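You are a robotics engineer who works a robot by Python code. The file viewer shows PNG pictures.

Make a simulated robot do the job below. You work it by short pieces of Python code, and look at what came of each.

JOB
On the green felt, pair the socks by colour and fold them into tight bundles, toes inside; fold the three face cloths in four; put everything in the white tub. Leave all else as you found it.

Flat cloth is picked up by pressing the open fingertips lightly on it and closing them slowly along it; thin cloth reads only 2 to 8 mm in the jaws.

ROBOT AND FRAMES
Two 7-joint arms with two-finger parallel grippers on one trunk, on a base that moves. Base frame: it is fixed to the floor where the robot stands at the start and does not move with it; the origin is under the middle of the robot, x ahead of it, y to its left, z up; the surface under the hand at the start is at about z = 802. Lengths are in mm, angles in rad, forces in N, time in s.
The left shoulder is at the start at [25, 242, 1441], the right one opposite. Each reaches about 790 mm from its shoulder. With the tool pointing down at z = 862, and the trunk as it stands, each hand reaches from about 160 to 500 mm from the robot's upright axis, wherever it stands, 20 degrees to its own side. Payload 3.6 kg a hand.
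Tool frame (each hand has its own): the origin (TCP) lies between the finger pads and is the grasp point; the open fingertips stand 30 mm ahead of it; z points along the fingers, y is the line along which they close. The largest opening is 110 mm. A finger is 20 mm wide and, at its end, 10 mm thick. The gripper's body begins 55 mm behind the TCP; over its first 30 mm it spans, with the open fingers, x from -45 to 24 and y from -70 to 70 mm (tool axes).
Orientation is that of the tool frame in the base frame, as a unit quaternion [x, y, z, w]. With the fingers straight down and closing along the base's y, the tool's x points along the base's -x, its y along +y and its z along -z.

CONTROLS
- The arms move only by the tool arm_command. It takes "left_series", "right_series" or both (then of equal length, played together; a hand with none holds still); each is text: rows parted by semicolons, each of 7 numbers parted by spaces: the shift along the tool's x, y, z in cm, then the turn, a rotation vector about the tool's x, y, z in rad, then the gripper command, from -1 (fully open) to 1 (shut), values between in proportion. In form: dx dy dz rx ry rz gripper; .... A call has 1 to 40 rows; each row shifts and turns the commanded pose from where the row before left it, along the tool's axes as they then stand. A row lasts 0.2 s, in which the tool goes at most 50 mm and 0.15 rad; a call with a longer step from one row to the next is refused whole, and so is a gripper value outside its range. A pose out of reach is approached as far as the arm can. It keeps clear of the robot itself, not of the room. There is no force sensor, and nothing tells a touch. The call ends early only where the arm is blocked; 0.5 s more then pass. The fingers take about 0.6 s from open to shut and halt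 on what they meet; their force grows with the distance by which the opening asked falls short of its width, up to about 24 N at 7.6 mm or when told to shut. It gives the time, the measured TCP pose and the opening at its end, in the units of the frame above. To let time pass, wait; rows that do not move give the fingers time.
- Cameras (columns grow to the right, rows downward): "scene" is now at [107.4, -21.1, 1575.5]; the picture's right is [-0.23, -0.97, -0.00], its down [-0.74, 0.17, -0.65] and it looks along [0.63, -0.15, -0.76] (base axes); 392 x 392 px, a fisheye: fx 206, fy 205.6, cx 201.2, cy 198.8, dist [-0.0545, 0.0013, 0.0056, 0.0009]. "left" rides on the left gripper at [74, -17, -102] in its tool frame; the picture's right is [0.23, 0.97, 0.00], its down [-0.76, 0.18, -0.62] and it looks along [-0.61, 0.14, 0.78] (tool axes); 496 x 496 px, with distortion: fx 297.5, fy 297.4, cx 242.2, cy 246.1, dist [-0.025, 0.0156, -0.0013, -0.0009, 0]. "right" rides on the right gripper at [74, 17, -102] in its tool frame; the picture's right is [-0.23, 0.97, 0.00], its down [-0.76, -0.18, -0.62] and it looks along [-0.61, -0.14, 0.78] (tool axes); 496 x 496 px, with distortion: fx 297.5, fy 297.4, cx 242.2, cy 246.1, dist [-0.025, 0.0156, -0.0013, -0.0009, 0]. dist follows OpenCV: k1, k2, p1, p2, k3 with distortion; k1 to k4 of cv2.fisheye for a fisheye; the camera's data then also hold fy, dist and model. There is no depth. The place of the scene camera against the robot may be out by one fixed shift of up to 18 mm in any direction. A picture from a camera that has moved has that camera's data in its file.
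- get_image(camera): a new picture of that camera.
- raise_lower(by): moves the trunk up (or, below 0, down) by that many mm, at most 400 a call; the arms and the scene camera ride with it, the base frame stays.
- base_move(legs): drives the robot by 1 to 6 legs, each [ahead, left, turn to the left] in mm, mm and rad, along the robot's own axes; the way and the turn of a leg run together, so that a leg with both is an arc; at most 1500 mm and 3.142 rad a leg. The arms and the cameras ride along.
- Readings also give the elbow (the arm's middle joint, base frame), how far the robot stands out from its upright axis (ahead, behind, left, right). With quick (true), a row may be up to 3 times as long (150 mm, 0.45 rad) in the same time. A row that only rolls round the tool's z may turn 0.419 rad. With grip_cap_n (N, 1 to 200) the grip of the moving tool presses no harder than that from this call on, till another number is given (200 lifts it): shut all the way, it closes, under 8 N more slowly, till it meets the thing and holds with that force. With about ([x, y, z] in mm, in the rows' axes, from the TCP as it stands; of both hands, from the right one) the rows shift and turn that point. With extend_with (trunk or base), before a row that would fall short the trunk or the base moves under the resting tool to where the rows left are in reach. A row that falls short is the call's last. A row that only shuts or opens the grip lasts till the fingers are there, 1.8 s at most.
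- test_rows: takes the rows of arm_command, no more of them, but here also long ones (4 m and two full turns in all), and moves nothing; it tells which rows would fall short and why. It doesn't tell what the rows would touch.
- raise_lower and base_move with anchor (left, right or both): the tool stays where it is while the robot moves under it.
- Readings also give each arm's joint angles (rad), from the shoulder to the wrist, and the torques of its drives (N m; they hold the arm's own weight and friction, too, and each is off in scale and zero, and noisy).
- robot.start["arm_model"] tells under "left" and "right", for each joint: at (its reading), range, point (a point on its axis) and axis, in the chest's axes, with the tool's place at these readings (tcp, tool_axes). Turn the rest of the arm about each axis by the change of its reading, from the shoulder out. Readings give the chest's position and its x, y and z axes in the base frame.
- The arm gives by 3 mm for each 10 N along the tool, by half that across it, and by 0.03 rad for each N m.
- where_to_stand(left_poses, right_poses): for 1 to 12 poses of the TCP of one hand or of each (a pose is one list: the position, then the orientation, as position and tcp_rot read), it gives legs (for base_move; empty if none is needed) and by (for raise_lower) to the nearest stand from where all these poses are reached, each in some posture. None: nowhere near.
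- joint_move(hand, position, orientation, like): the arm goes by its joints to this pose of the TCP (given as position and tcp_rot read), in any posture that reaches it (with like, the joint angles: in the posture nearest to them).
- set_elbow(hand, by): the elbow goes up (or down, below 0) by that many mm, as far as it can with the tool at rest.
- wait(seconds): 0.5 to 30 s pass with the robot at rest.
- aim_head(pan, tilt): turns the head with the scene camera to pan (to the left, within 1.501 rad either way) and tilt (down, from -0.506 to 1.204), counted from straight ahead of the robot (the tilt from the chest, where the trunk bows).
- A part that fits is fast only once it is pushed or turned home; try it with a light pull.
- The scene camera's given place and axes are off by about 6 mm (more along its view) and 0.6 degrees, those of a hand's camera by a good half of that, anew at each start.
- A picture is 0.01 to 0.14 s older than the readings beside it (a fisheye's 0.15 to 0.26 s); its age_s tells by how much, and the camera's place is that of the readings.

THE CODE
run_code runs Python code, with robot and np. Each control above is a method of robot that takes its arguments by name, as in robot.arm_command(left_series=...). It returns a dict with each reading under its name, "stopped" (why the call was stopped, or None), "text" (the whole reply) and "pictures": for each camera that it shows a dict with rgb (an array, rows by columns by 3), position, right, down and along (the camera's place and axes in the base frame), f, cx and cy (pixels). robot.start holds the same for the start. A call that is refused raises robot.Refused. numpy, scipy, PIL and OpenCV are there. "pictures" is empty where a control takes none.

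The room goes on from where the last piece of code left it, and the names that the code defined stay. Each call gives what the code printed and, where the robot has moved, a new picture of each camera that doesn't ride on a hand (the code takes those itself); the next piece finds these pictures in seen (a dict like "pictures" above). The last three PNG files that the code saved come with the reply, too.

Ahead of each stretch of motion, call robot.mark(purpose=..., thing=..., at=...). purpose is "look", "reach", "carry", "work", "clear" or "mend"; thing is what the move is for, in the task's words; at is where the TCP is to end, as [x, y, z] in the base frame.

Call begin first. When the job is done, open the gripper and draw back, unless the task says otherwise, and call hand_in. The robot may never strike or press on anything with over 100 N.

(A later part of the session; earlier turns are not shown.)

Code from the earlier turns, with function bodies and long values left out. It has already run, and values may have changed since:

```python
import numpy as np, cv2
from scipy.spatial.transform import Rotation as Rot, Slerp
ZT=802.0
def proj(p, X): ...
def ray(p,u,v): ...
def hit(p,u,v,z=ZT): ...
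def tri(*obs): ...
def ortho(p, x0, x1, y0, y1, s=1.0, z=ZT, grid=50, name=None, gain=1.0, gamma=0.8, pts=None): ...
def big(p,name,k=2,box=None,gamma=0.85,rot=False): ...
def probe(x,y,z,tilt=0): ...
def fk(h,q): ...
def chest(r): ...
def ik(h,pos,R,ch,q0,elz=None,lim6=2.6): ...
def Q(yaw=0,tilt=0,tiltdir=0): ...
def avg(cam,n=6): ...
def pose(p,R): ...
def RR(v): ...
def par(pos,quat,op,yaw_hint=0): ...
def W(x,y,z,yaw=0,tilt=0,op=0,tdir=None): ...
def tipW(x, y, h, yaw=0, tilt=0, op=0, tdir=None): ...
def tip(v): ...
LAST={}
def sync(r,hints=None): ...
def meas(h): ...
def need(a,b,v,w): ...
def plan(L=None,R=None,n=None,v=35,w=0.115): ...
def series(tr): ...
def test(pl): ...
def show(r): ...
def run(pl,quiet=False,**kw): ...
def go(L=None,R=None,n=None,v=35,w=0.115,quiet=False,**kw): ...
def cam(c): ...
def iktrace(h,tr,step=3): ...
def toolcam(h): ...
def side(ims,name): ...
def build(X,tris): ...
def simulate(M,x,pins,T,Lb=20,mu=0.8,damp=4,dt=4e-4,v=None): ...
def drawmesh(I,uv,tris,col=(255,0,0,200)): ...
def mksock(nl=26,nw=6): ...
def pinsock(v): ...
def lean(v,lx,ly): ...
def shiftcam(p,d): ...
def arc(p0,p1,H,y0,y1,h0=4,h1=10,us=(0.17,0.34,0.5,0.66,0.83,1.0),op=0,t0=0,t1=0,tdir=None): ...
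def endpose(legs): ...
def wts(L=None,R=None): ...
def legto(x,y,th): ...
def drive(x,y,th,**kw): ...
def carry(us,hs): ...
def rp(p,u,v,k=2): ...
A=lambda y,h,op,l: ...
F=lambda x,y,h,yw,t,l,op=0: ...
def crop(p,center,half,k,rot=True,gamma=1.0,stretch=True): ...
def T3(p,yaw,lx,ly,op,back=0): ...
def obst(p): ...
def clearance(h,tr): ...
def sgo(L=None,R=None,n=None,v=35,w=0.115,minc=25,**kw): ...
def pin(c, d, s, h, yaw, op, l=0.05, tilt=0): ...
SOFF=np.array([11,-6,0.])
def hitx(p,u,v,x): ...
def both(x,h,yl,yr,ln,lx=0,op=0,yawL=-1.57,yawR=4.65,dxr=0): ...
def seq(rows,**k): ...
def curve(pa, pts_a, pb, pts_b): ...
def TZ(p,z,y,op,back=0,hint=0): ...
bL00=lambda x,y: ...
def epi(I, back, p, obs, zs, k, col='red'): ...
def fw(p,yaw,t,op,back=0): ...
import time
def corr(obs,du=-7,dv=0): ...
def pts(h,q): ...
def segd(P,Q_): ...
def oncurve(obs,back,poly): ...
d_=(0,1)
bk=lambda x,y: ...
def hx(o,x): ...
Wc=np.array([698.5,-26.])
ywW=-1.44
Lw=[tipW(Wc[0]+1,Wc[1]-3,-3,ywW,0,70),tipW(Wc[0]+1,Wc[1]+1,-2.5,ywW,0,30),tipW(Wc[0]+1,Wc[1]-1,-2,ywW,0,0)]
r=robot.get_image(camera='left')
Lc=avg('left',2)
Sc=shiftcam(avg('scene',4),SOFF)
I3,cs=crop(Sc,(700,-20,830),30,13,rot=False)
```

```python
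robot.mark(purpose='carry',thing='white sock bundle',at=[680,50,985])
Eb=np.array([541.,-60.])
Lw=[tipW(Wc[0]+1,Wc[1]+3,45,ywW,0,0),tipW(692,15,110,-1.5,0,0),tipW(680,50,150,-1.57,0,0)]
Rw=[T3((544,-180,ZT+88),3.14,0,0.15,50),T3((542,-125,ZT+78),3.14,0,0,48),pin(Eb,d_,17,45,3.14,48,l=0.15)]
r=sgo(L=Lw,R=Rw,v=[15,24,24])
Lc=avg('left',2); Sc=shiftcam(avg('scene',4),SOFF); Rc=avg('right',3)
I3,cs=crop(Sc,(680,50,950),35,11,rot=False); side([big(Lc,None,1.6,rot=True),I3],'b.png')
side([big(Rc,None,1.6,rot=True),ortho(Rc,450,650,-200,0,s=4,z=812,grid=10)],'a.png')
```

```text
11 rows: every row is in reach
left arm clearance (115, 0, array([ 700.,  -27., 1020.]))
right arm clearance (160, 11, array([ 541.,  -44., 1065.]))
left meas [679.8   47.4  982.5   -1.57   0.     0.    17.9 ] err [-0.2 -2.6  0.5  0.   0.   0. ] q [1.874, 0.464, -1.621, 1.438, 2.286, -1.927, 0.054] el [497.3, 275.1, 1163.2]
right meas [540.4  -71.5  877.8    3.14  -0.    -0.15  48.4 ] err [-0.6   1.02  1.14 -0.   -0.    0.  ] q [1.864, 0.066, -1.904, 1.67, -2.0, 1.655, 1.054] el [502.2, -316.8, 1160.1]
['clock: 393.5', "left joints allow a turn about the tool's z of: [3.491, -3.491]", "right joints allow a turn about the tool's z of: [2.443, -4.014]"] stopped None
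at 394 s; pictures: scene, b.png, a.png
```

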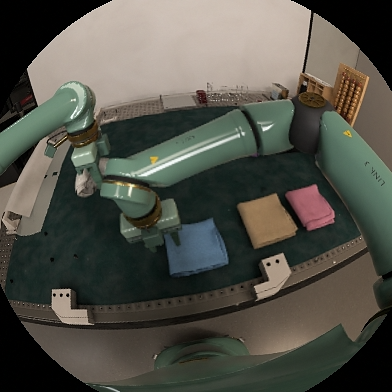

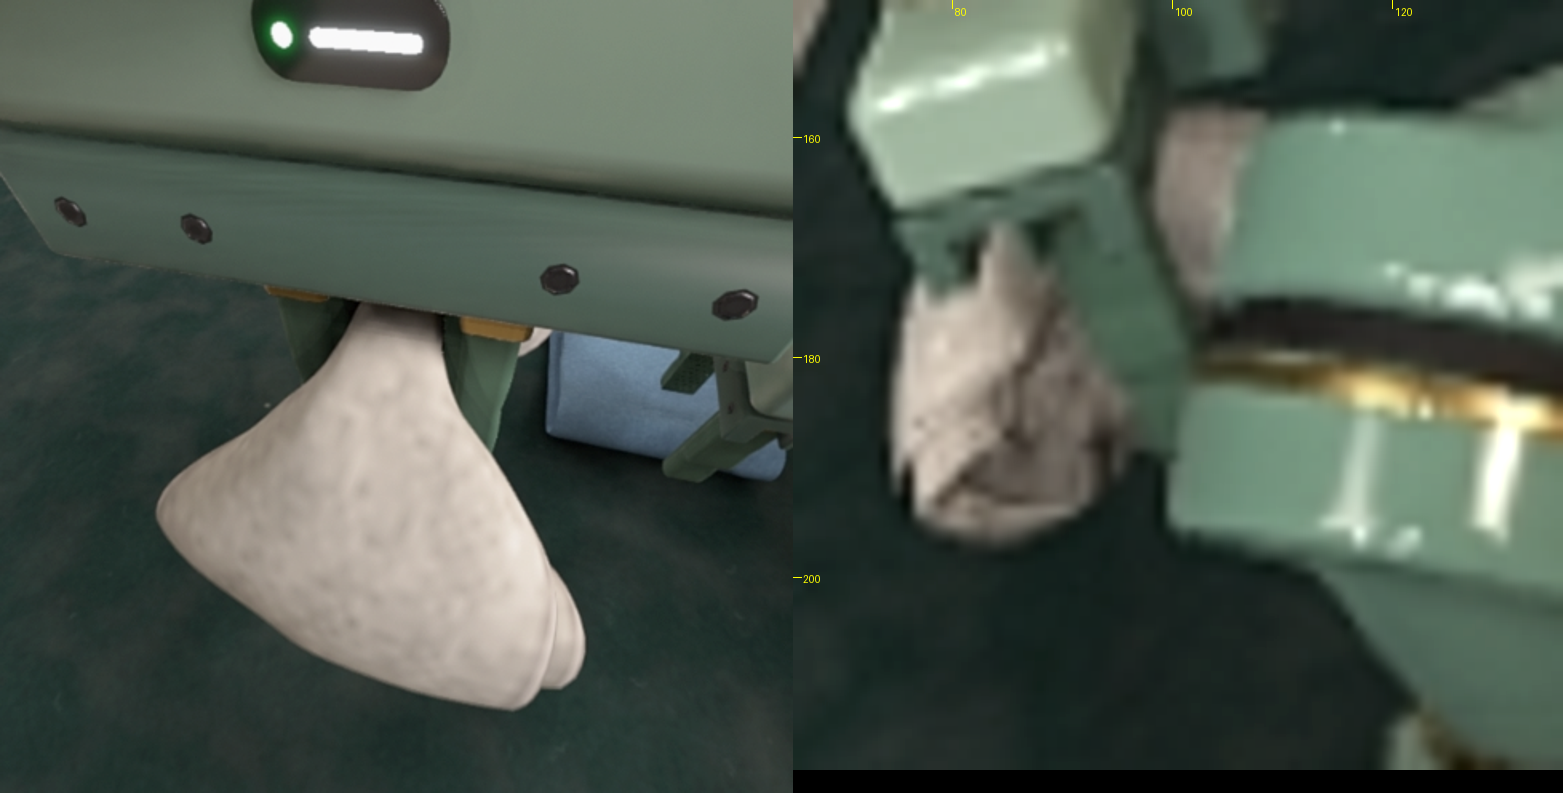

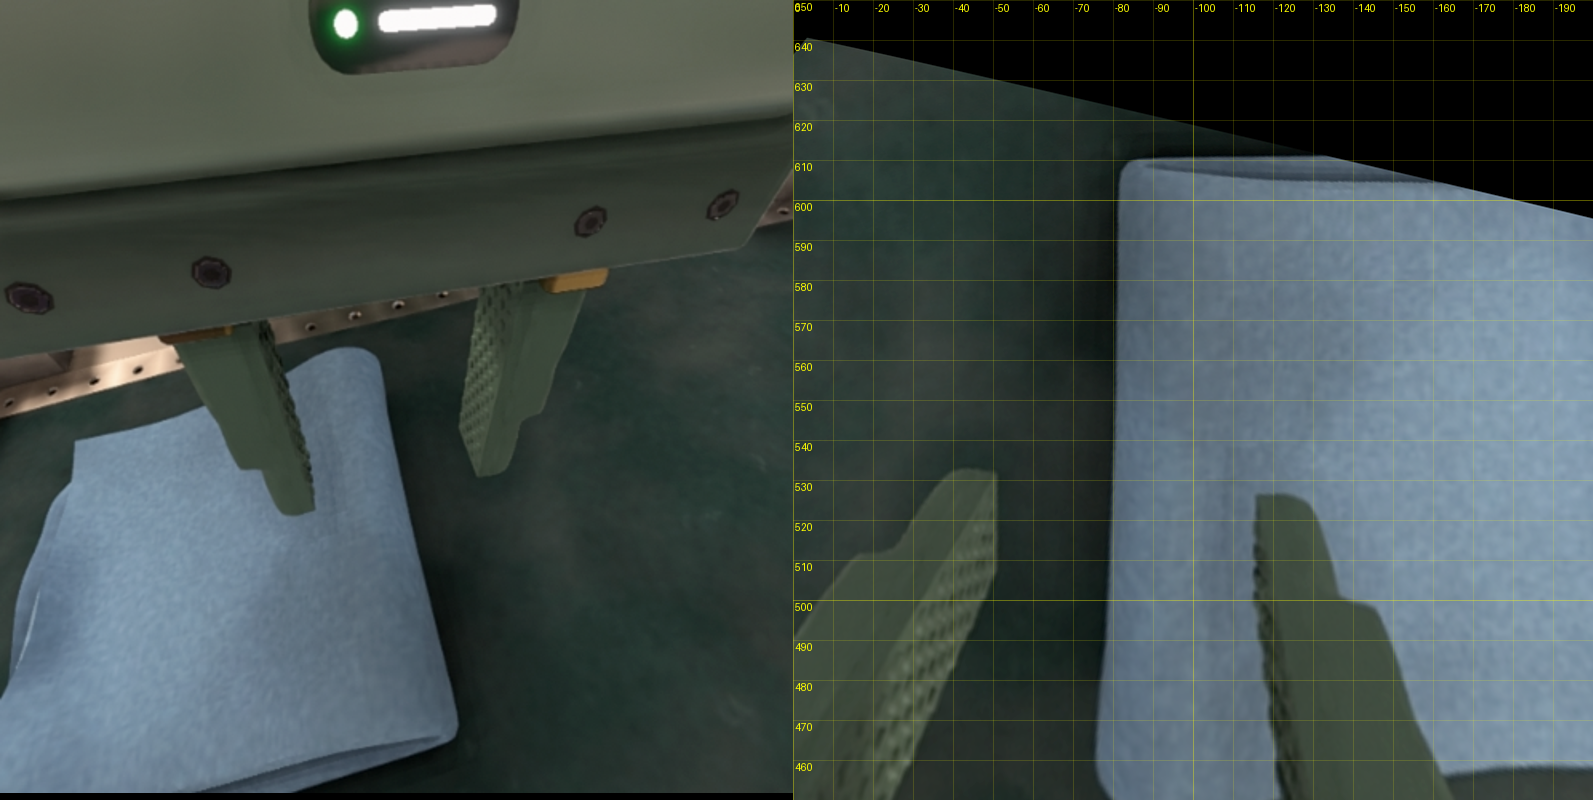

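```python
Eb=np.array([541.,-76.])
robot.mark(purpose='reach',thing='blue face cloth (folded, at its closed fold)',at=[541,-92,838])
r=sgo(R=[pin(Eb,d_,20,26,3.14,54,l=0.15),pin(Eb,d_,20,5.5,3.14,54,l=0.15)],v=[15,11])
r=sgo(R=[pin(Eb,d_,37,6.5,3.14,0,l=0.15)],n=[5])
Lc=avg('left',2); Sc=shiftcam(avg('scene',4),SOFF); Rc=avg('right',3)
I3,cs=crop(Sc,(541,-120,820),40,10,rot=False); side([big(Rc,None,1.6,rot=True),I3],'b.png')
```

```text
4 rows: every row is in reach
right arm clearance (120, 4, array([ 541.,  -63., 1025.]))
left meas [679.5   47.1  982.8   -1.57   0.     0.    17.9 ] err [-0.5 -2.9  0.8  0.   0.   0. ] q [1.873, 0.463, -1.623, 1.436, 2.285, -1.927, 0.056] el [497.3, 275.1, 1163.2]
right meas [538.1  -90.7  839.     3.14  -0.    -0.15  54.6 ] err [-2.9   0.82  1.84 -0.   -0.    0.  ] q [1.796, 0.108, -1.958, 1.689, -2.058, 1.59, 1.082] el [503.9, -331.5, 1136.7]
['clock: 394.9', "right joints allow a turn about the tool's z of: [2.269, -4.189]"] stopped None
5 rows: every row is in reach
right arm clearance (120, 0, array([ 541.,  -63., 1025.]))
left meas [679.3   47.6  982.6   -1.57   0.     0.    17.9 ] err [-0.7 -2.4  0.6  0.   0.   0. ] q [1.873, 0.463, -1.623, 1.436, 2.285, -1.925, 0.056] el [497.3, 275.1, 1163.2]
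right meas [ 538.2  -108.3   842.4     3.14    0.     -0.15   16.1 ] err [-2.8   0.22  4.24 -0.    0.    0.  ] q [1.81, 0.157, -1.965, 1.735, -2.066, 1.583, 1.082] el [503.4, -345.0, 1138.4]
['clock: 396.7', "right joints allow a turn about the tool's z of: [2.443, -4.189]"] stopped None
at 398 s; pictures: scene, b.png
```

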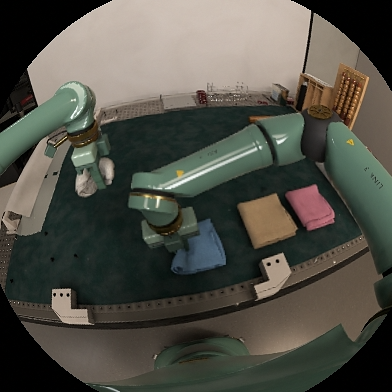

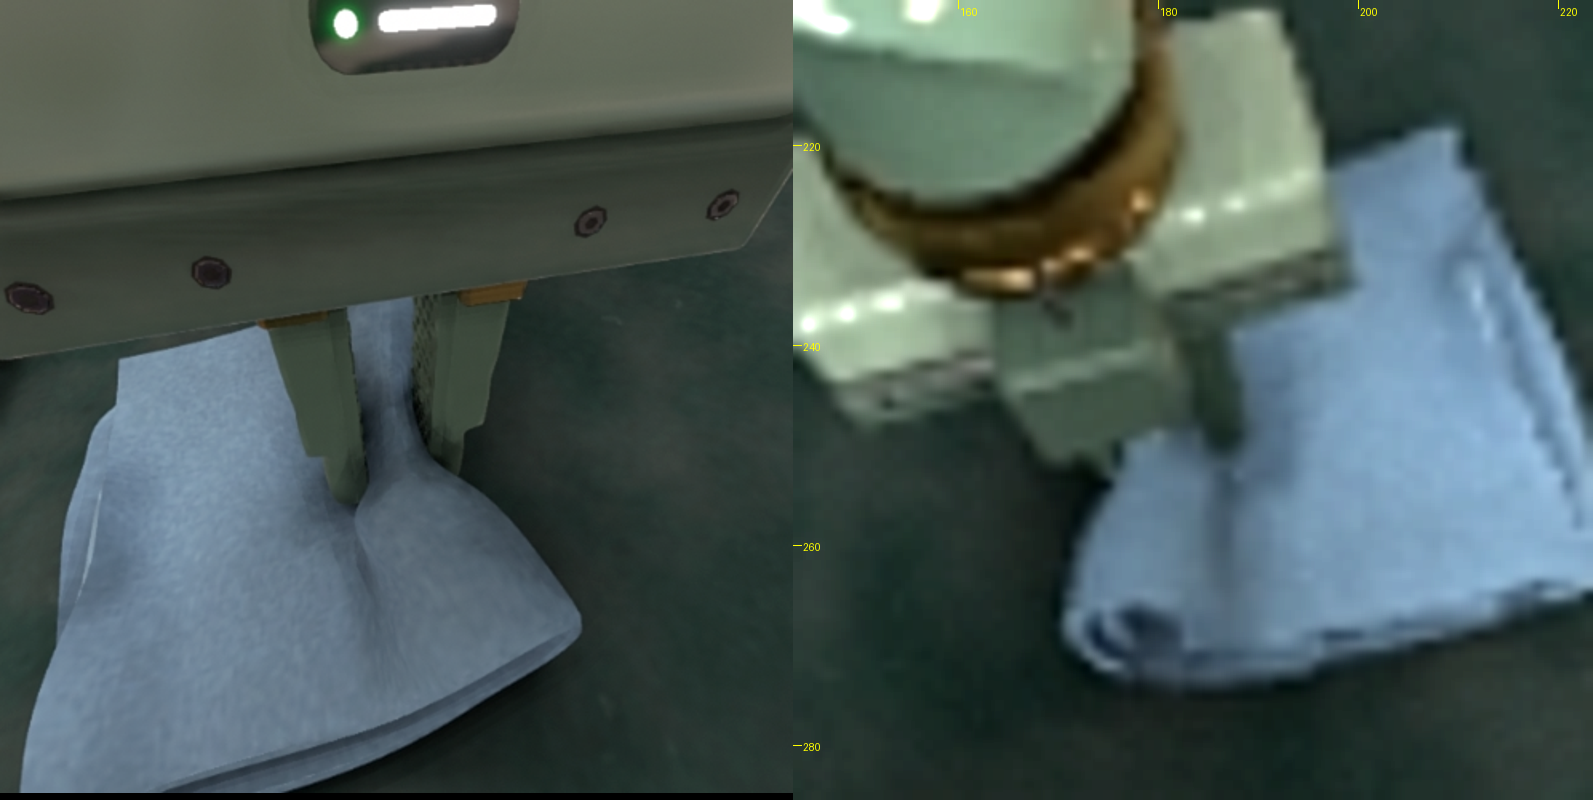

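```python
robot.mark(purpose='carry',thing='blue face cloth (folded) and white sock bundle, to the tub',at=[700,-815,1070])
Rw=[T3((541,-122,ZT+50),3.14,0,-0.13,0),T3((548,-165,ZT+125),3.3,0,-0.05,0),T3((590,-270,ZT+210),4.0,0.05,0,0),T3((640,-385,ZT+240),4.68,0.08,0,0)]
Lw=[tipW(675,48,155,-1.57,0,0),tipW(660,35,165,-1.57,0,0),tipW(610,-20,175,-1.57,0,0),tipW(550,-100,180,-1.57,0,0)]
pl=plan(Lw,Rw,v=[15,24,30,30]); t=test(pl); iktrace('right',pl['right'],5)
if 'every row' in t:
    r=run(pl); time.sleep(1)
    Lc=avg('left',2); Sc=shiftcam(avg('scene',4),SOFF); Rc=avg('right',3)
    I3,cs=crop(Sc,(640,-385,990),50,8,rot=False); side([big(Rc,None,1.6,rot=True),I3],'b.png')
```

```text
20 rows: every row is in reach
0 [ 541.   -108.52  838.16    3.14] [ 1.8   0.16 -1.97  1.72 -2.06  1.58  1.07] err 0.0 el [ 503. -345. 1137.]
5 [ 543.22 -136.82  919.98    3.19] [ 1.96  0.32 -1.88  1.87 -1.96  1.64  0.94] err 0.0 el [ 490. -393. 1188.]
10 [ 561.45 -205.49 1000.02    3.55] [ 2.15  0.57 -1.86  1.94 -1.82  1.69  0.35] err 0.0 el [ 448. -466. 1233.]
15 [ 595.58 -287.42 1048.81    4.11] [ 2.3   0.75 -1.94  1.85 -1.78  1.75 -0.51] err 0.0 el [ 404. -513. 1254.]
20 [ 637.6  -385.   1071.9     4.68] [ 2.39  0.85 -2.07  1.63 -1.78  1.79 -1.45] err 0.0 el [ 376. -537. 1257.]
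left meas [ 548.7  -103.8  1011.8    -1.57    0.      0.     17.9 ] err [-1.3 -3.8 -0.2  0.   0.   0. ] q [2.03, 0.161, -1.663, 1.682, 2.389, -1.812, 0.529] el [507.0, 178.7, 1214.9]
right meas [ 635.7  -386.9  1072.3     4.67    0.08    0.01   13.4 ] err [-1.9  -1.9   0.4  -0.01 -0.    0.01] q [2.396, 0.859, -2.079, 1.637, -1.77, 1.78, -1.442] el [372.2, -540.5, 1257.6]
['clock: 402.0', "left joints allow a turn about the tool's z of: [4.189, -3.142]", "right joints allow a turn about the tool's z of: [4.538, -1.571]"] stopped None
at 404 s; pictures: scene, b.png
```

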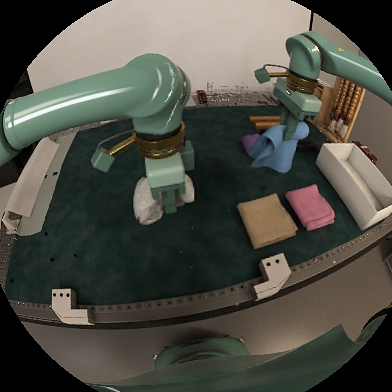

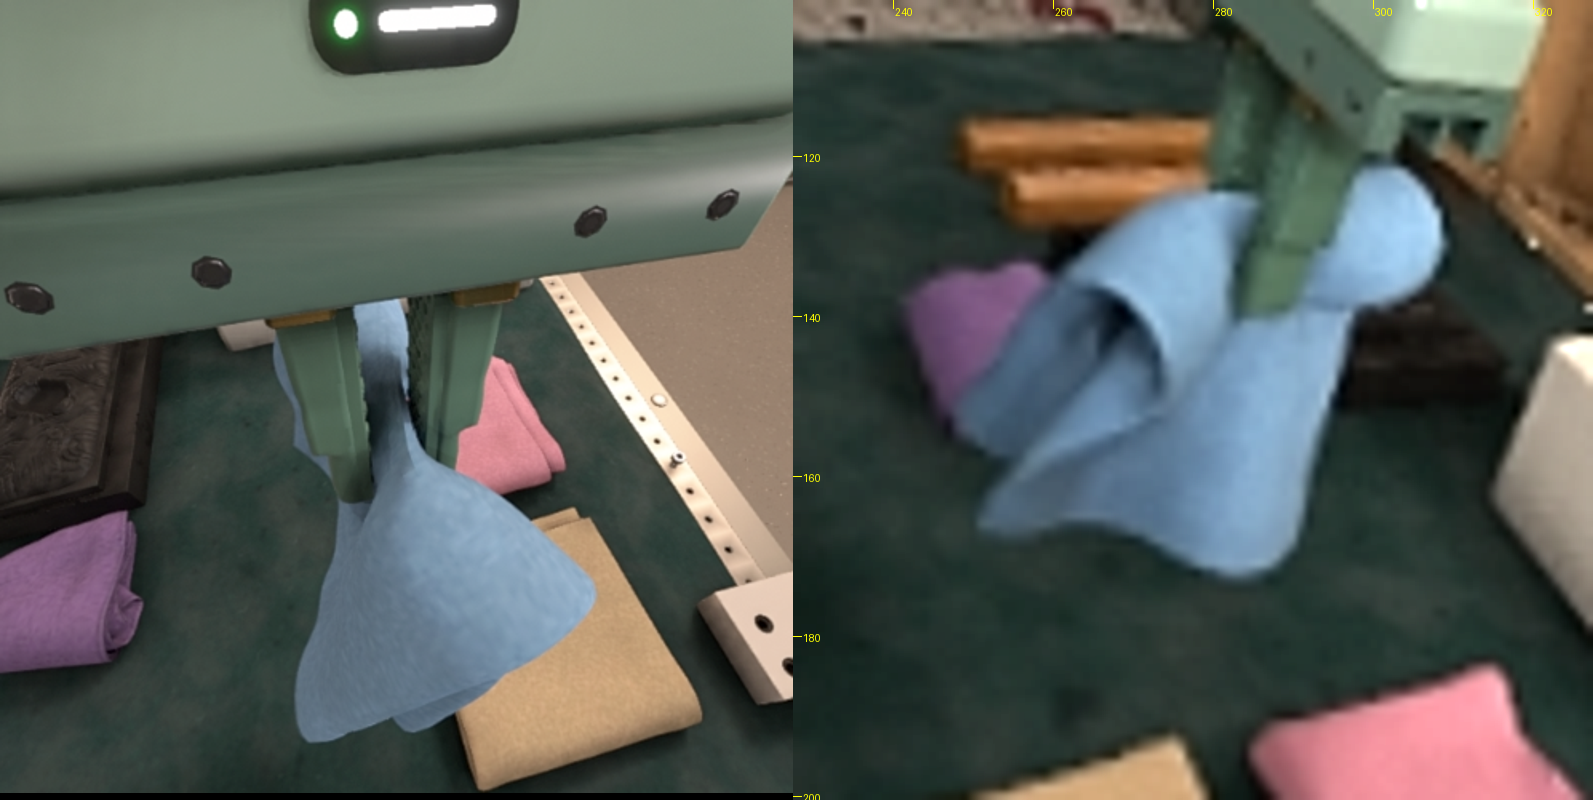

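```python
r=drive(168,-495,0.0)
print([l for l in r['text'].split('\n') if 'stands out' in l])
time.sleep(1)
Lc=avg('left',2); Sc=shiftcam(avg('scene',6),SOFF); Rc=avg('right',3)
side([big(Lc,None,1.6,rot=True),big(Rc,None,1.6,rot=True)],'a.png')
big(Sc,'b.png',2.5)
ortho(Sc,380,820,-1000,-640,s=2.2,z=900,name='c.png')
```

```text
[171.7, -492.2, 0.003]
left meas [ 610.6  -516.9  1012.5    -1.53    0.      0.01   17.9 ] err [0. 0. 0. 0. 0. 0.] q [2.03, 0.161, -1.662, 1.682, 2.389, -1.812, 0.529] el [560.1, -230.4, 1214.0]
right meas [ 706.8  -796.2  1070.6     4.71    0.08    0.01   13.4 ] err [0. 0. 0. 0. 0. 0.] q [2.398, 0.86, -2.079, 1.646, -1.775, 1.777, -1.438] el [448.7, -954.4, 1258.0]
['clock: 419.1'] stopped None
['stands out: [587.0, 304.0, 315.0, 539.0]']
at 421 s; pictures: scene, a.png, b.png, c.png
```

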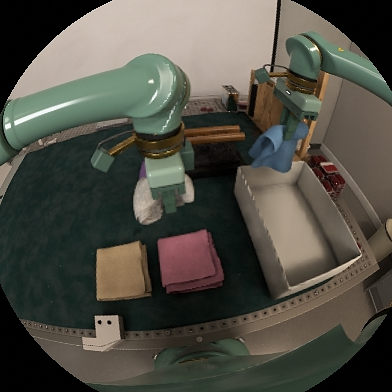

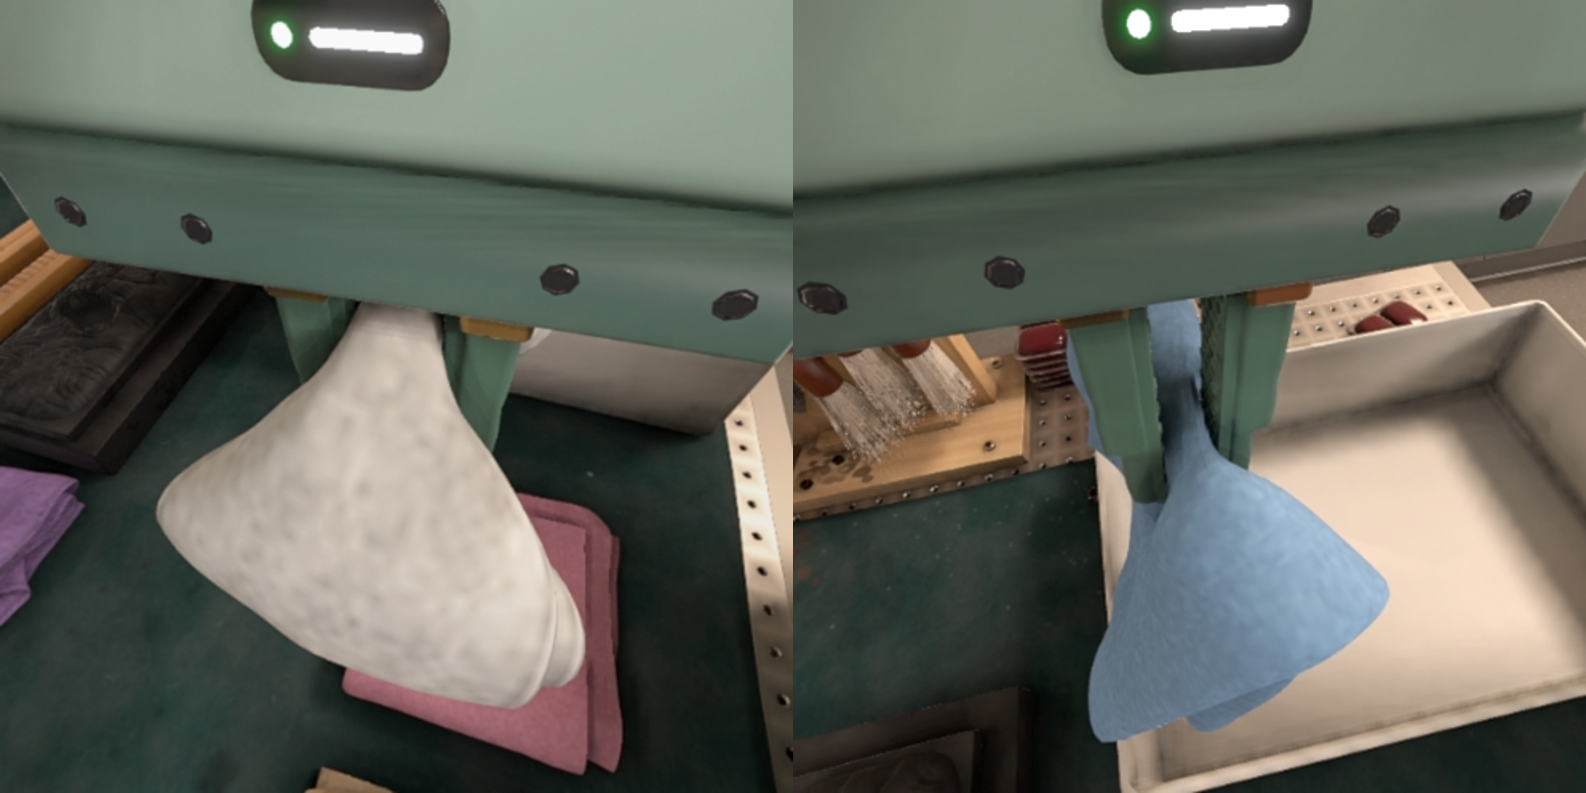

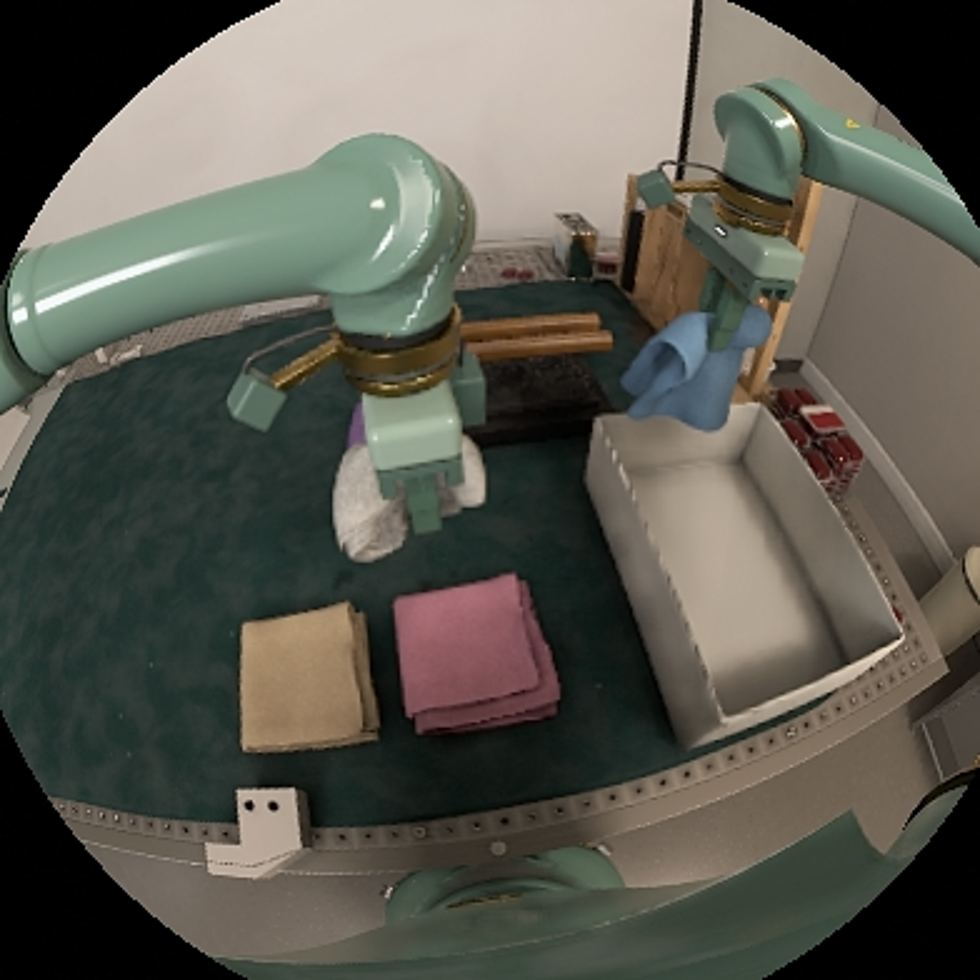

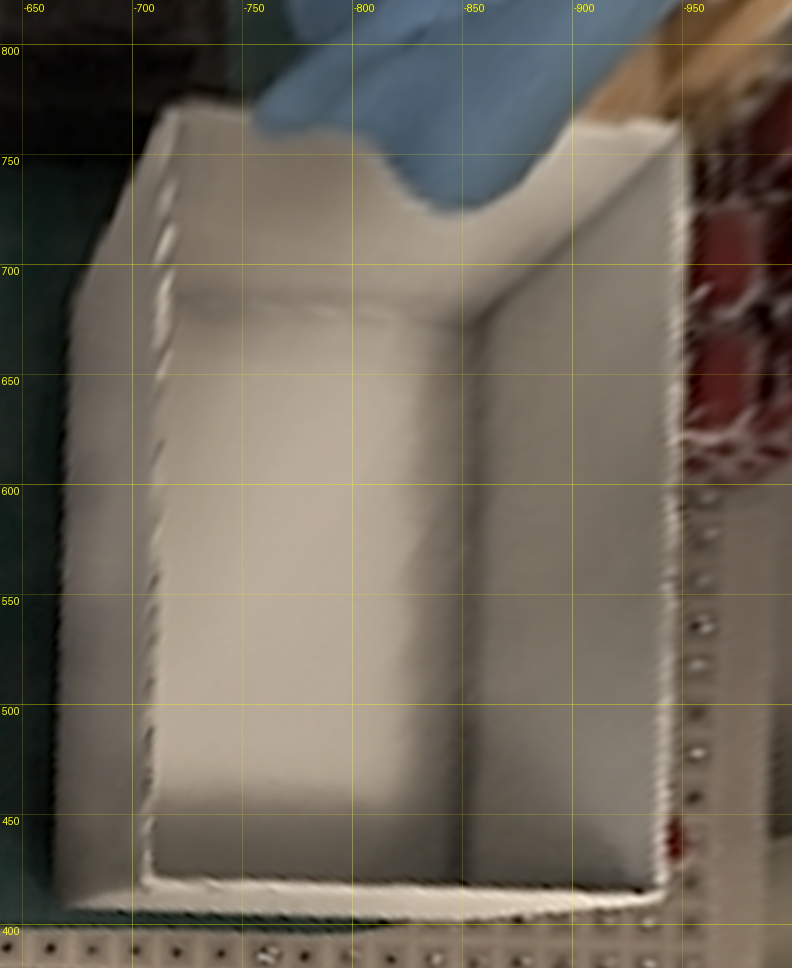

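```python
bk=lambda x,y:(Sc,x/2.5-.5,y/2.5-.5)
print('near-right rim',tri(corr(rp(Rc,1538-793,302,1.6),-5),bk(903,638)))
print('far-left rim',tri(corr(rp(Rc,1124-793,792,1.6),-5),bk(597,417)))
print('near-left rim',tri(rp(Lc,778,362,1.6),bk(722,722)))
print('near-left base',hit(*rp(Lc,708,435,1.6),802),hit(*bk(688,748),802))
print('floor nr',hit(*corr(rp(Rc,1492-793,385,1.6),-5),806),'floor fr',hit(*bk(742,463),806),'floor fl',hit(*corr(rp(Rc,1162-793,765,1.6),-5),806))
print('rim fr',hit(*bk(760,403),900), 'left rim R',hit(*corr(rp(Rc,790,684,1.6),-5),900))
print('hem',[ [hit(*bk(*q),z).round() for z in (925,945)] for q in [(710,430),(628,413),(622,382)]])
print(tri(rp(Rc,1105-793,740,1.6),bk(622,382)),tri(rp(Rc,1205-793,730,1.6),bk(628,413)),tri(rp(Rc,1388-793,595,1.6),bk(680,365)))
```

```text
near-right rim (array([ 411.46, -935.48,  905.8 ]), [3.0274034592833967, 3.027403459283519])
far-left rim (array([ 771.42, -719.62,  899.23]), [1.0683719302029475, 1.06837193020335])
near-left rim (array([ 417.66, -704.89,  893.19]), [3.788617698050276, 3.7886176980501842])
near-left base [ 415.61 -706.88  802.  ] [ 418.81 -710.01  802.  ]
floor nr [ 404.7  -934.68  806.  ] floor fr [ 745.23 -943.16  806.  ] floor fl [ 764.01 -727.76  806.  ]
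rim fr [ 762.38 -948.63  900.  ] left rim R [ 549.73 -710.58  900.  ]
hem [[array([ 702., -824.,  925.]), array([ 683., -806.,  945.])], [array([ 744., -741.,  925.]), array([ 723., -728.,  945.])], [array([ 798., -756.,  925.]), array([ 773., -743.,  945.])]]
(array([ 768.8 , -739.47,  949.01]), [0.7611211217090795, 0.7611211217092693]) (array([ 730.69, -733.28,  937.58]), [0.23323001314672695, 0.23323001314645755]) (array([ 671.71, -742.74, 1039.94]), [3.2021457993933358, 3.2021457993931777])
at 421 s; pictures: none, as the robot has not moved
```

```python
FL=806; yt=-822; ywT=4.69
def lay(x0,z0,yt,L=115,lx0=-0.08,z1=None):
    return [T3((x0,yt,z0+L+45),ywT,lx0,0,0),T3((x0,yt,z0+L),ywT,lx0,0,0),T3((x0-40,yt,z0+L-36),ywT,0.12,0,0),T3((x0-70,yt,z0+L-68),ywT,0.28,0,0),T3((x0-(L-21),yt,z0+21),ywT,0.4,0,0)]
robot.mark(purpose='carry',thing='blue face cloth (folded), into the tub',at=[600,-822,855])
Rw=lay(705,FL,yt)
pl=plan(None,Rw,v=[26,22,20,20,16]); iktrace('right',pl['right'],3)
r=sgo(R=Rw,v=[26,22,20,20,16])
Sc=shiftcam(avg('scene',4),SOFF); Rc=avg('right',3)
I3,cs=crop(Sc,(640,-822,850),55,7.2,rot=False); side([big(Rc,None,1.6,rot=True),I3],'b.png')
```

```text
0 [ 706.8  -796.2  1070.6     4.71] [ 2.4   0.86 -2.08  1.65 -1.77  1.78 -1.44] err 0.0 el [ 450. -957. 1257.]
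3 [ 707.35 -819.87 1012.99    4.69] [ 2.29  0.85 -2.14  1.55 -1.75  1.79 -1.53] err 0.0 el [ 465. -954. 1235.]
6 [ 707.4  -822.    964.83    4.69] [ 2.18  0.86 -2.14  1.55 -1.76  1.68 -1.48] err 0.0 el [ 473. -956. 1213.]
9 [ 679.19 -822.    926.29    4.69] [ 2.14  1.   -2.14  1.8  -1.89  1.5  -1.25] err 0.0 el [ 444. -986. 1191.]
12 [ 637.31 -822.    892.24    4.69] [ 2.1   1.19 -2.17  2.11 -2.19  1.32 -0.95] err 0.0 el [  399. -1017.  1166.]
15 [ 607.67 -822.    863.08    4.69] [ 2.01  1.3  -2.22  2.27 -2.48  1.23 -0.74] err 0.0 el [  369. -1031.  1145.]
16 [ 599.32 -822.    854.63    4.69] [ 1.98  1.33 -2.23  2.31 -2.58  1.2  -0.68] err 0.0 el [  362. -1034.  1140.]
16 rows: every row is in reach
right arm clearance (65, 16, array([ 525., -822., 1030.]))
left meas [ 611.5  -514.9  1012.     -1.53    0.      0.     17.9 ] err [ 0.9  2.  -0.5  0.   0.  -0. ] q [2.03, 0.161, -1.662, 1.682, 2.389, -1.812, 0.529] el [561.3, -231.1, 1216.5]
right meas [ 598.3  -821.6   856.2     4.69    0.4    -0.     12.8 ] err [-1.02  0.4   1.57  0.    0.   -0.  ] q [1.967, 1.326, -2.213, 2.307, -2.578, 1.211, -0.688] el [362.4, -1031.4, 1139.8]
['clock: 424.8', "right joints allow a turn about the tool's z of: [3.84, -2.443]"] stopped None
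at 425 s; pictures: scene, b.png
```

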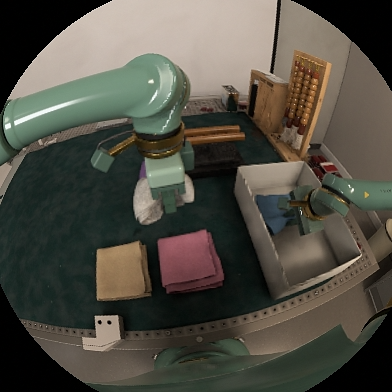

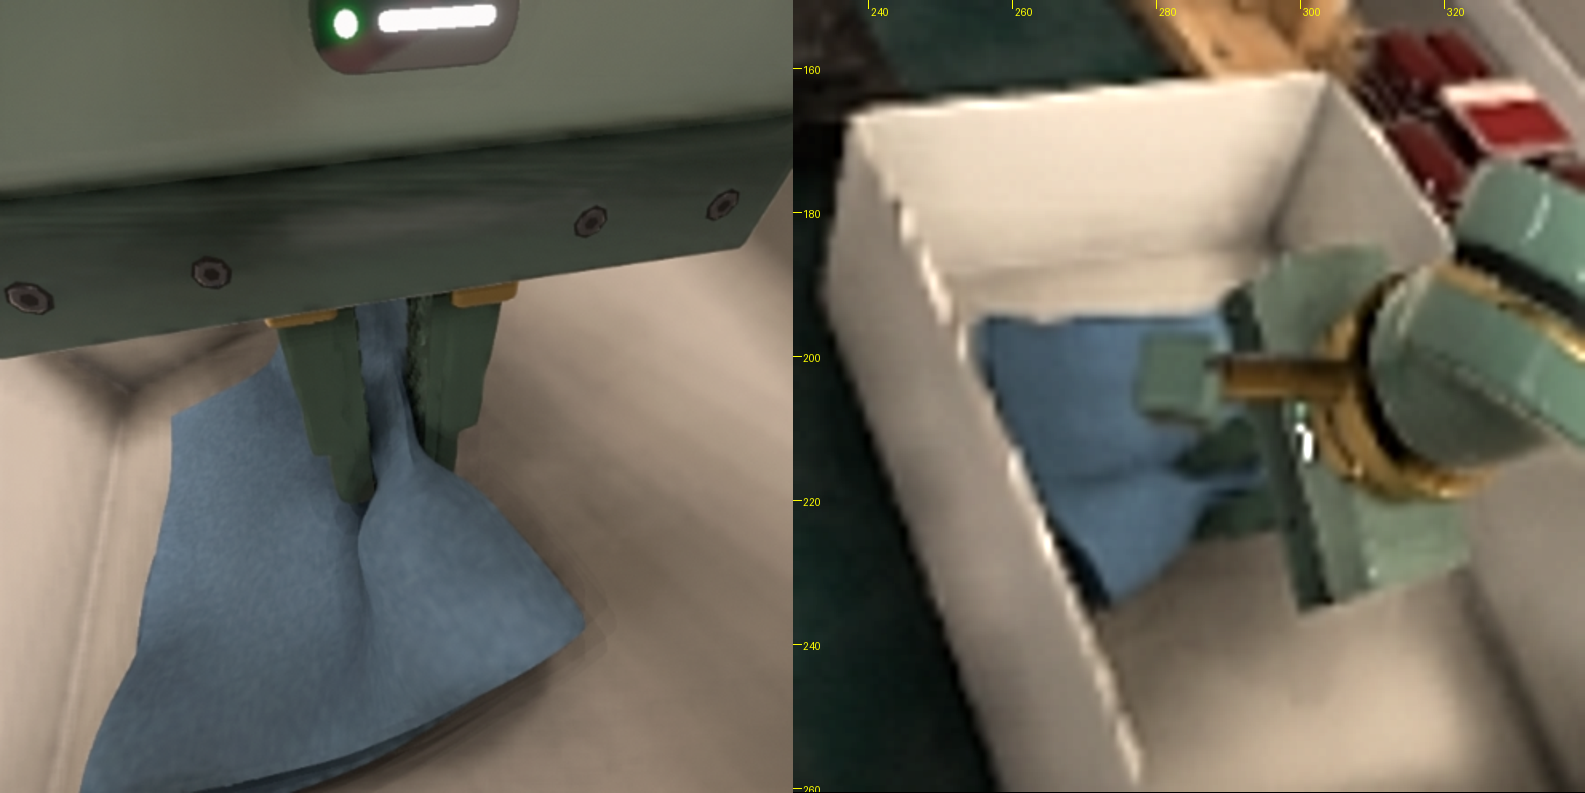

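```python
robot.mark(purpose='clear',thing='blue face cloth',at=[625,-880,1050])
Rw=[T3((594,yt,FL+25),ywT,0.38,0,52),T3((588,yt,FL+62),ywT,0.3,0,56),T3((600,-845,FL+140),4.4,0.15,0,56),T3((630,-880,FL+215),3.9,0.05,0,56)]
r=sgo(R=Rw,v=[10,18,30,30],n=[3,2,None,None])
Sc=shiftcam(avg('scene',4),SOFF); Rc=avg('right',3); Lc=avg('left',1)
I3,cs=crop(Sc,(640,-822,850),55,7.2,rot=False); side([big(Rc,None,1.6,rot=True),I3],'b.png')
ortho(Rc,400,800,-980,-680,s=2.5,z=815,name='a.png')
```

```text
14 rows: every row is in reach
right arm clearance (65, 0, array([ 525., -822., 1030.]))
left meas [ 611.6  -514.9  1012.     -1.53    0.      0.     17.9 ] err [ 1.   2.  -0.5  0.   0.  -0. ] q [2.03, 0.161, -1.662, 1.682, 2.389, -1.812, 0.529] el [561.3, -231.1, 1216.5]
right meas [ 628.8  -880.1  1051.3     3.9     0.05   -0.     55.9 ] err [ 0.3  -0.1   0.34 -0.    0.   -0.  ] q [2.386, 1.244, -1.977, 1.89, -2.037, 2.021, -0.81] el [369.5, -1023.1, 1202.0]
['clock: 428.2', "right joints allow a turn about the tool's z of: [3.84, -2.269]"] stopped None
at 428 s; pictures: scene, b.png, a.png
```

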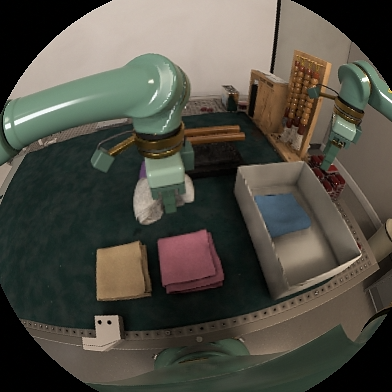

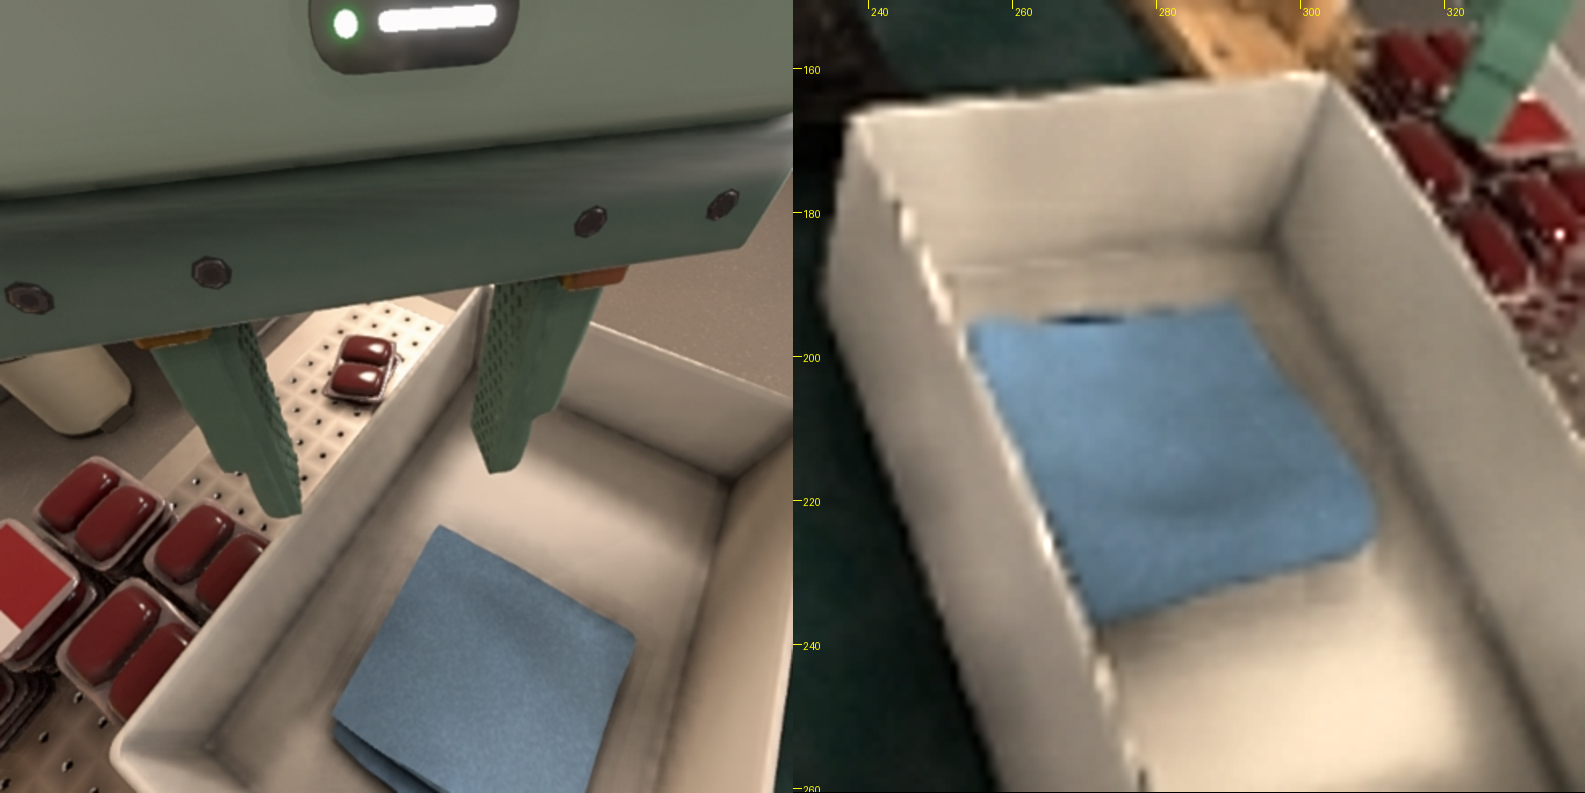

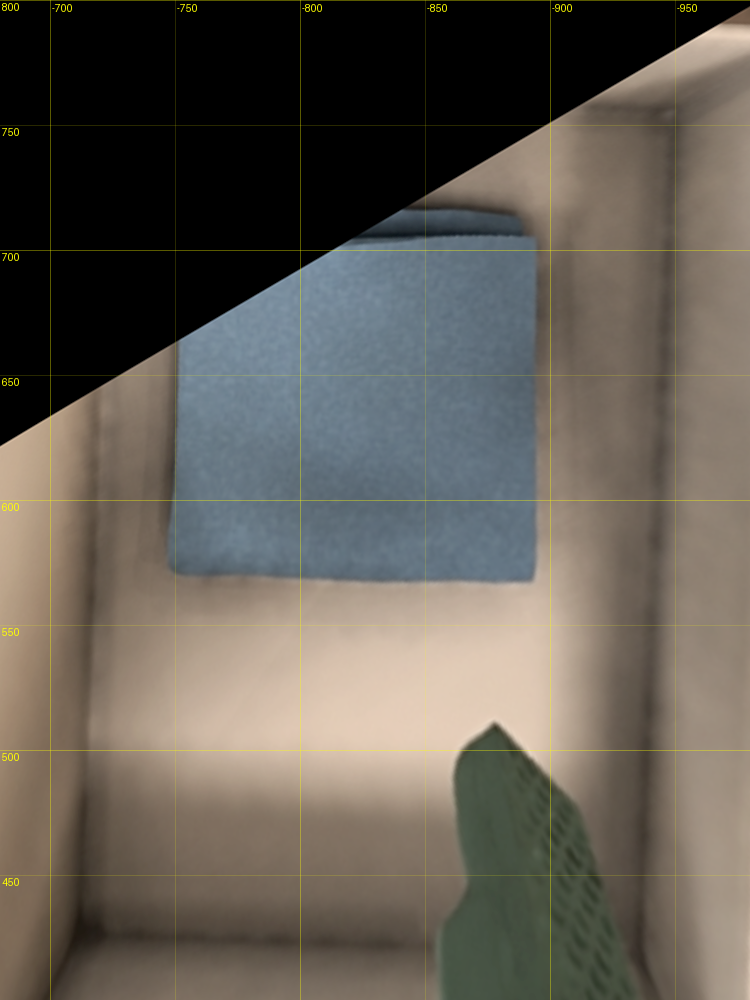

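```python
robot.mark(purpose='carry',thing='white sock bundle, into the tub',at=[498,-775,850])
Lw=[T3((560,-655,982),-1.55,0,-0.1,0),T3((503,-772,955),-1.59,0,-0.15,0),T3((498,-780,880),-1.59,0,-0.15,0),T3((498,-780,820),-1.59,0,-0.13,0)]
pl=plan(Lw,None,v=[32,30,24,16]); iktrace('left',pl['left'],3)
ch=chest(LAST); q=np.array(LAST['left_joint angles'])
for v in pl['left']: q,e,el=ik('left',v[:3],RR(v),ch,q)
print('arm-arm',segd(pts('left',q),pts('right',np.array(LAST['right_joint angles']))))
r=sgo(L=Lw,v=[32,30,24,16])
Sc=shiftcam(avg('scene',3),SOFF); Rc=avg('right',2); Lc=avg('left',2)
side([big(Lc,None,1.6,rot=True),big(Rc,None,1.6,rot=True)],'b.png')
```

```text
0 [ 610.6  -516.9  1012.5    -1.53] [ 2.03  0.15 -1.66  1.68  2.4  -1.81  0.54] err 0.0 el [ 562. -233. 1217.]
3 [ 580.98 -600.42 1012.26   -1.54] [ 2.02 -0.06 -1.62  1.56  2.35 -1.74  0.59] err 0.0 el [ 560. -299. 1212.]
6 [ 547.56 -679.39 1010.24   -1.56] [ 2.01 -0.29 -1.6   1.38  2.32 -1.69  0.61] err 0.0 el [ 543. -368. 1206.]
9 [ 508.61 -757.2   992.96   -1.59] [ 1.92 -0.37 -1.57  1.39  2.13 -1.52  0.62] err 35.7 el [ 537. -392. 1181.]
12 [ 499.41 -773.16  951.19   -1.59] [ 1.75 -0.37 -1.57  1.42  1.94 -1.51  0.64] err 48.0 el [ 540. -392. 1131.]
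15 [ 498.   -775.77  893.39   -1.59] [ 1.51 -0.37 -1.57  1.4   1.73 -1.56  0.63] err 49.6 el [ 531. -392. 1066.]
18 [ 498.   -776.11  849.75   -1.59] [ 1.35 -0.37 -1.57  1.36  1.6  -1.59  0.6 ] err 51.4 el [ 516. -392. 1023.]
arm-arm 233.99349314829132
18 rows: left hand would fall short: row 8, 9, 10, 11, 12, 14, 16, 17 (row 8: joint 2 at its end (1 is at the shoulder); short by 18.0 mm and 0.017 rad; no clear posture reaches the last pose from here; it does with the base -71.0 mm ahead and -71.0 to the left; it does with the tool turned by [-0.384, -0.367, 0.052] rad about the base axes; with extend_with the robot looks for a place from which the rows are in reach)
Traceback (most recent call last):
  File "code169", line 8, in <module>
    r=sgo(L=Lw,v=[32,30,24,16])
  File "code57", line 19, in sgo
    if 'every row is in reach' not in t: raise Exception('not run')
                                         ^^^^^^^^^^^^^^^^^^^^^^^^^^
Exception: not run
at 428 s; pictures: scene
```

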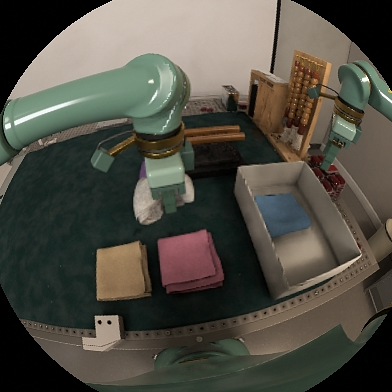

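```python
def chest_at(x,y,th):
    c,C_=chest(LAST); b=np.array(LAST['robot x, y, heading']); Rz=Rot.from_euler('z',th-b[2]).as_matrix()
    return Rz@(c-[b[0],b[1],0])+[x,y,0], Rz@C_
for b in [(172,-492,-0.2),(172,-492,-0.28),(160,-520,-0.15),(165,-570,0),(150,-530,-0.2)]:
    ch=chest_at(*b); q=np.array(LAST['left_joint angles']); out=[]
    for v in Lw[1:]:
        for it in range(2): q,e,el=ik('left',v[:3],RR(v),ch,q,elz=1130)
        out.append((round(e,1),q[1].round(2),q[3].round(2)))
    print(b,out)
Pu=None
for b in [(172,-492,0),(172,-470,0.08),(172,-492,0.15),(172,-440,0)]:
    ch=chest_at(*b); out=[]
    for nm,v in [('tan',pin((565,-296),d_,20,5,3.14,54,l=0.15)),('pur',T3((885,-480,ZT+5),3.14,0.45,0.15,100)),('tubfar',T3((712,-822,990),4.69,-0.08,0,0)),('tubnr',T3((497,-880,822),4.69,0,0,0))]:
        q=np.array([1.8,0.3,-1.9,1.5,-1.9,1.5,0.5])
        for it in range(2): q,e,el=ik('right',v[:3],RR(v),ch,q,elz=1130)
        out.append((nm,round(e,1),q[1].round(2),q[3].round(2)))
    print(b,out)
```

```text
(172, -492, -0.2) [(0.0, np.float64(-0.33), np.float64(1.35)), (0.0, np.float64(-0.36), np.float64(1.32)), (0.6, np.float64(-0.37), np.float64(1.25))]
(172, -492, -0.28) [(0.0, np.float64(-0.23), np.float64(1.45)), (0.0, np.float64(-0.25), np.float64(1.42)), (0.0, np.float64(-0.32), np.float64(1.35))]
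(160, -520, -0.15) [(0.0, np.float64(-0.29), np.float64(1.41)), (0.0, np.float64(-0.32), np.float64(1.38)), (0.0, np.float64(-0.37), np.float64(1.31))]
(165, -570, 0) [(0.0, np.float64(-0.32), np.float64(1.5)), (0.0, np.float64(-0.34), np.float64(1.47)), (0.1, np.float64(-0.37), np.float64(1.41))]
(150, -530, -0.2) [(0.0, np.float64(-0.19), np.float64(1.5)), (0.0, np.float64(-0.22), np.float64(1.47)), (0.0, np.float64(-0.28), np.float64(1.4))]
(172, -492, 0) [('tan', 19.3, np.float64(-0.37), np.float64(1.16)), ('pur', 0.0, np.float64(-0.23), np.float64(0.62)), ('tubfar', 0.0, np.float64(0.86), np.float64(1.49)), ('tubnr', 0.0, np.float64(1.6), np.float64(2.33))]
(172, -470, 0.08) [('tan', 0.0, np.float64(-0.35), np.float64(1.24)), ('pur', 0.0, np.float64(0.07), np.float64(0.94)), ('tubfar', 0.0, np.float64(1.05), np.float64(1.55)), ('tubnr', 0.0, np.float64(1.81), np.float64(2.32))]
(172, -492, 0.15) [('tan', 0.0, np.float64(-0.33), np.float64(1.22)), ('pur', 0.0, np.float64(0.16), np.float64(1.03)), ('tubfar', 0.0, np.float64(1.14), np.float64(1.65)), ('tubnr', 0.0, np.float64(1.9), np.float64(2.4))]
(172, -440, 0) [('tan', 0.0, np.float64(-0.35), np.float64(1.28)), ('pur', 0.0, np.float64(-0.02), np.float64(0.84)), ('tubfar', 0.0, np.float64(0.94), np.float64(1.42)), ('tubnr', 0.0, np.float64(1.7), np.float64(2.22))]
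at 428 s; pictures: none, as the robot has not moved
```

```python
r=drive(152,-528,-0.19)
Sc=shiftcam(avg('scene',4),SOFF); Rc=avg('right',2); Lc=avg('left',2)
side([big(Lc,None,1.6,rot=True),big(Rc,None,1.6,rot=True)],'b.png')
ortho(Sc,380,820,-1000,-640,s=2.2,z=900,name='c.png')
```

```text
[153.7, -535.8, -0.193]
left meas [ 579.6  -636.   1010.7    -1.73    0.      0.01   17.4 ] err [0. 0. 0. 0. 0. 0.] q [2.03, 0.159, -1.663, 1.681, 2.391, -1.812, 0.531] el [580.8, -346.6, 1218.4]
right meas [ 526.9  -996.9  1050.7     3.71    0.05   -0.01   55.9 ] err [0. 0. 0. 0. 0. 0.] q [2.386, 1.243, -1.976, 1.888, -2.037, 2.021, -0.81] el [245.7, -1087.9, 1202.8]
['clock: 430.0'] stopped None
at 430 s; pictures: scene, b.png, c.png
```

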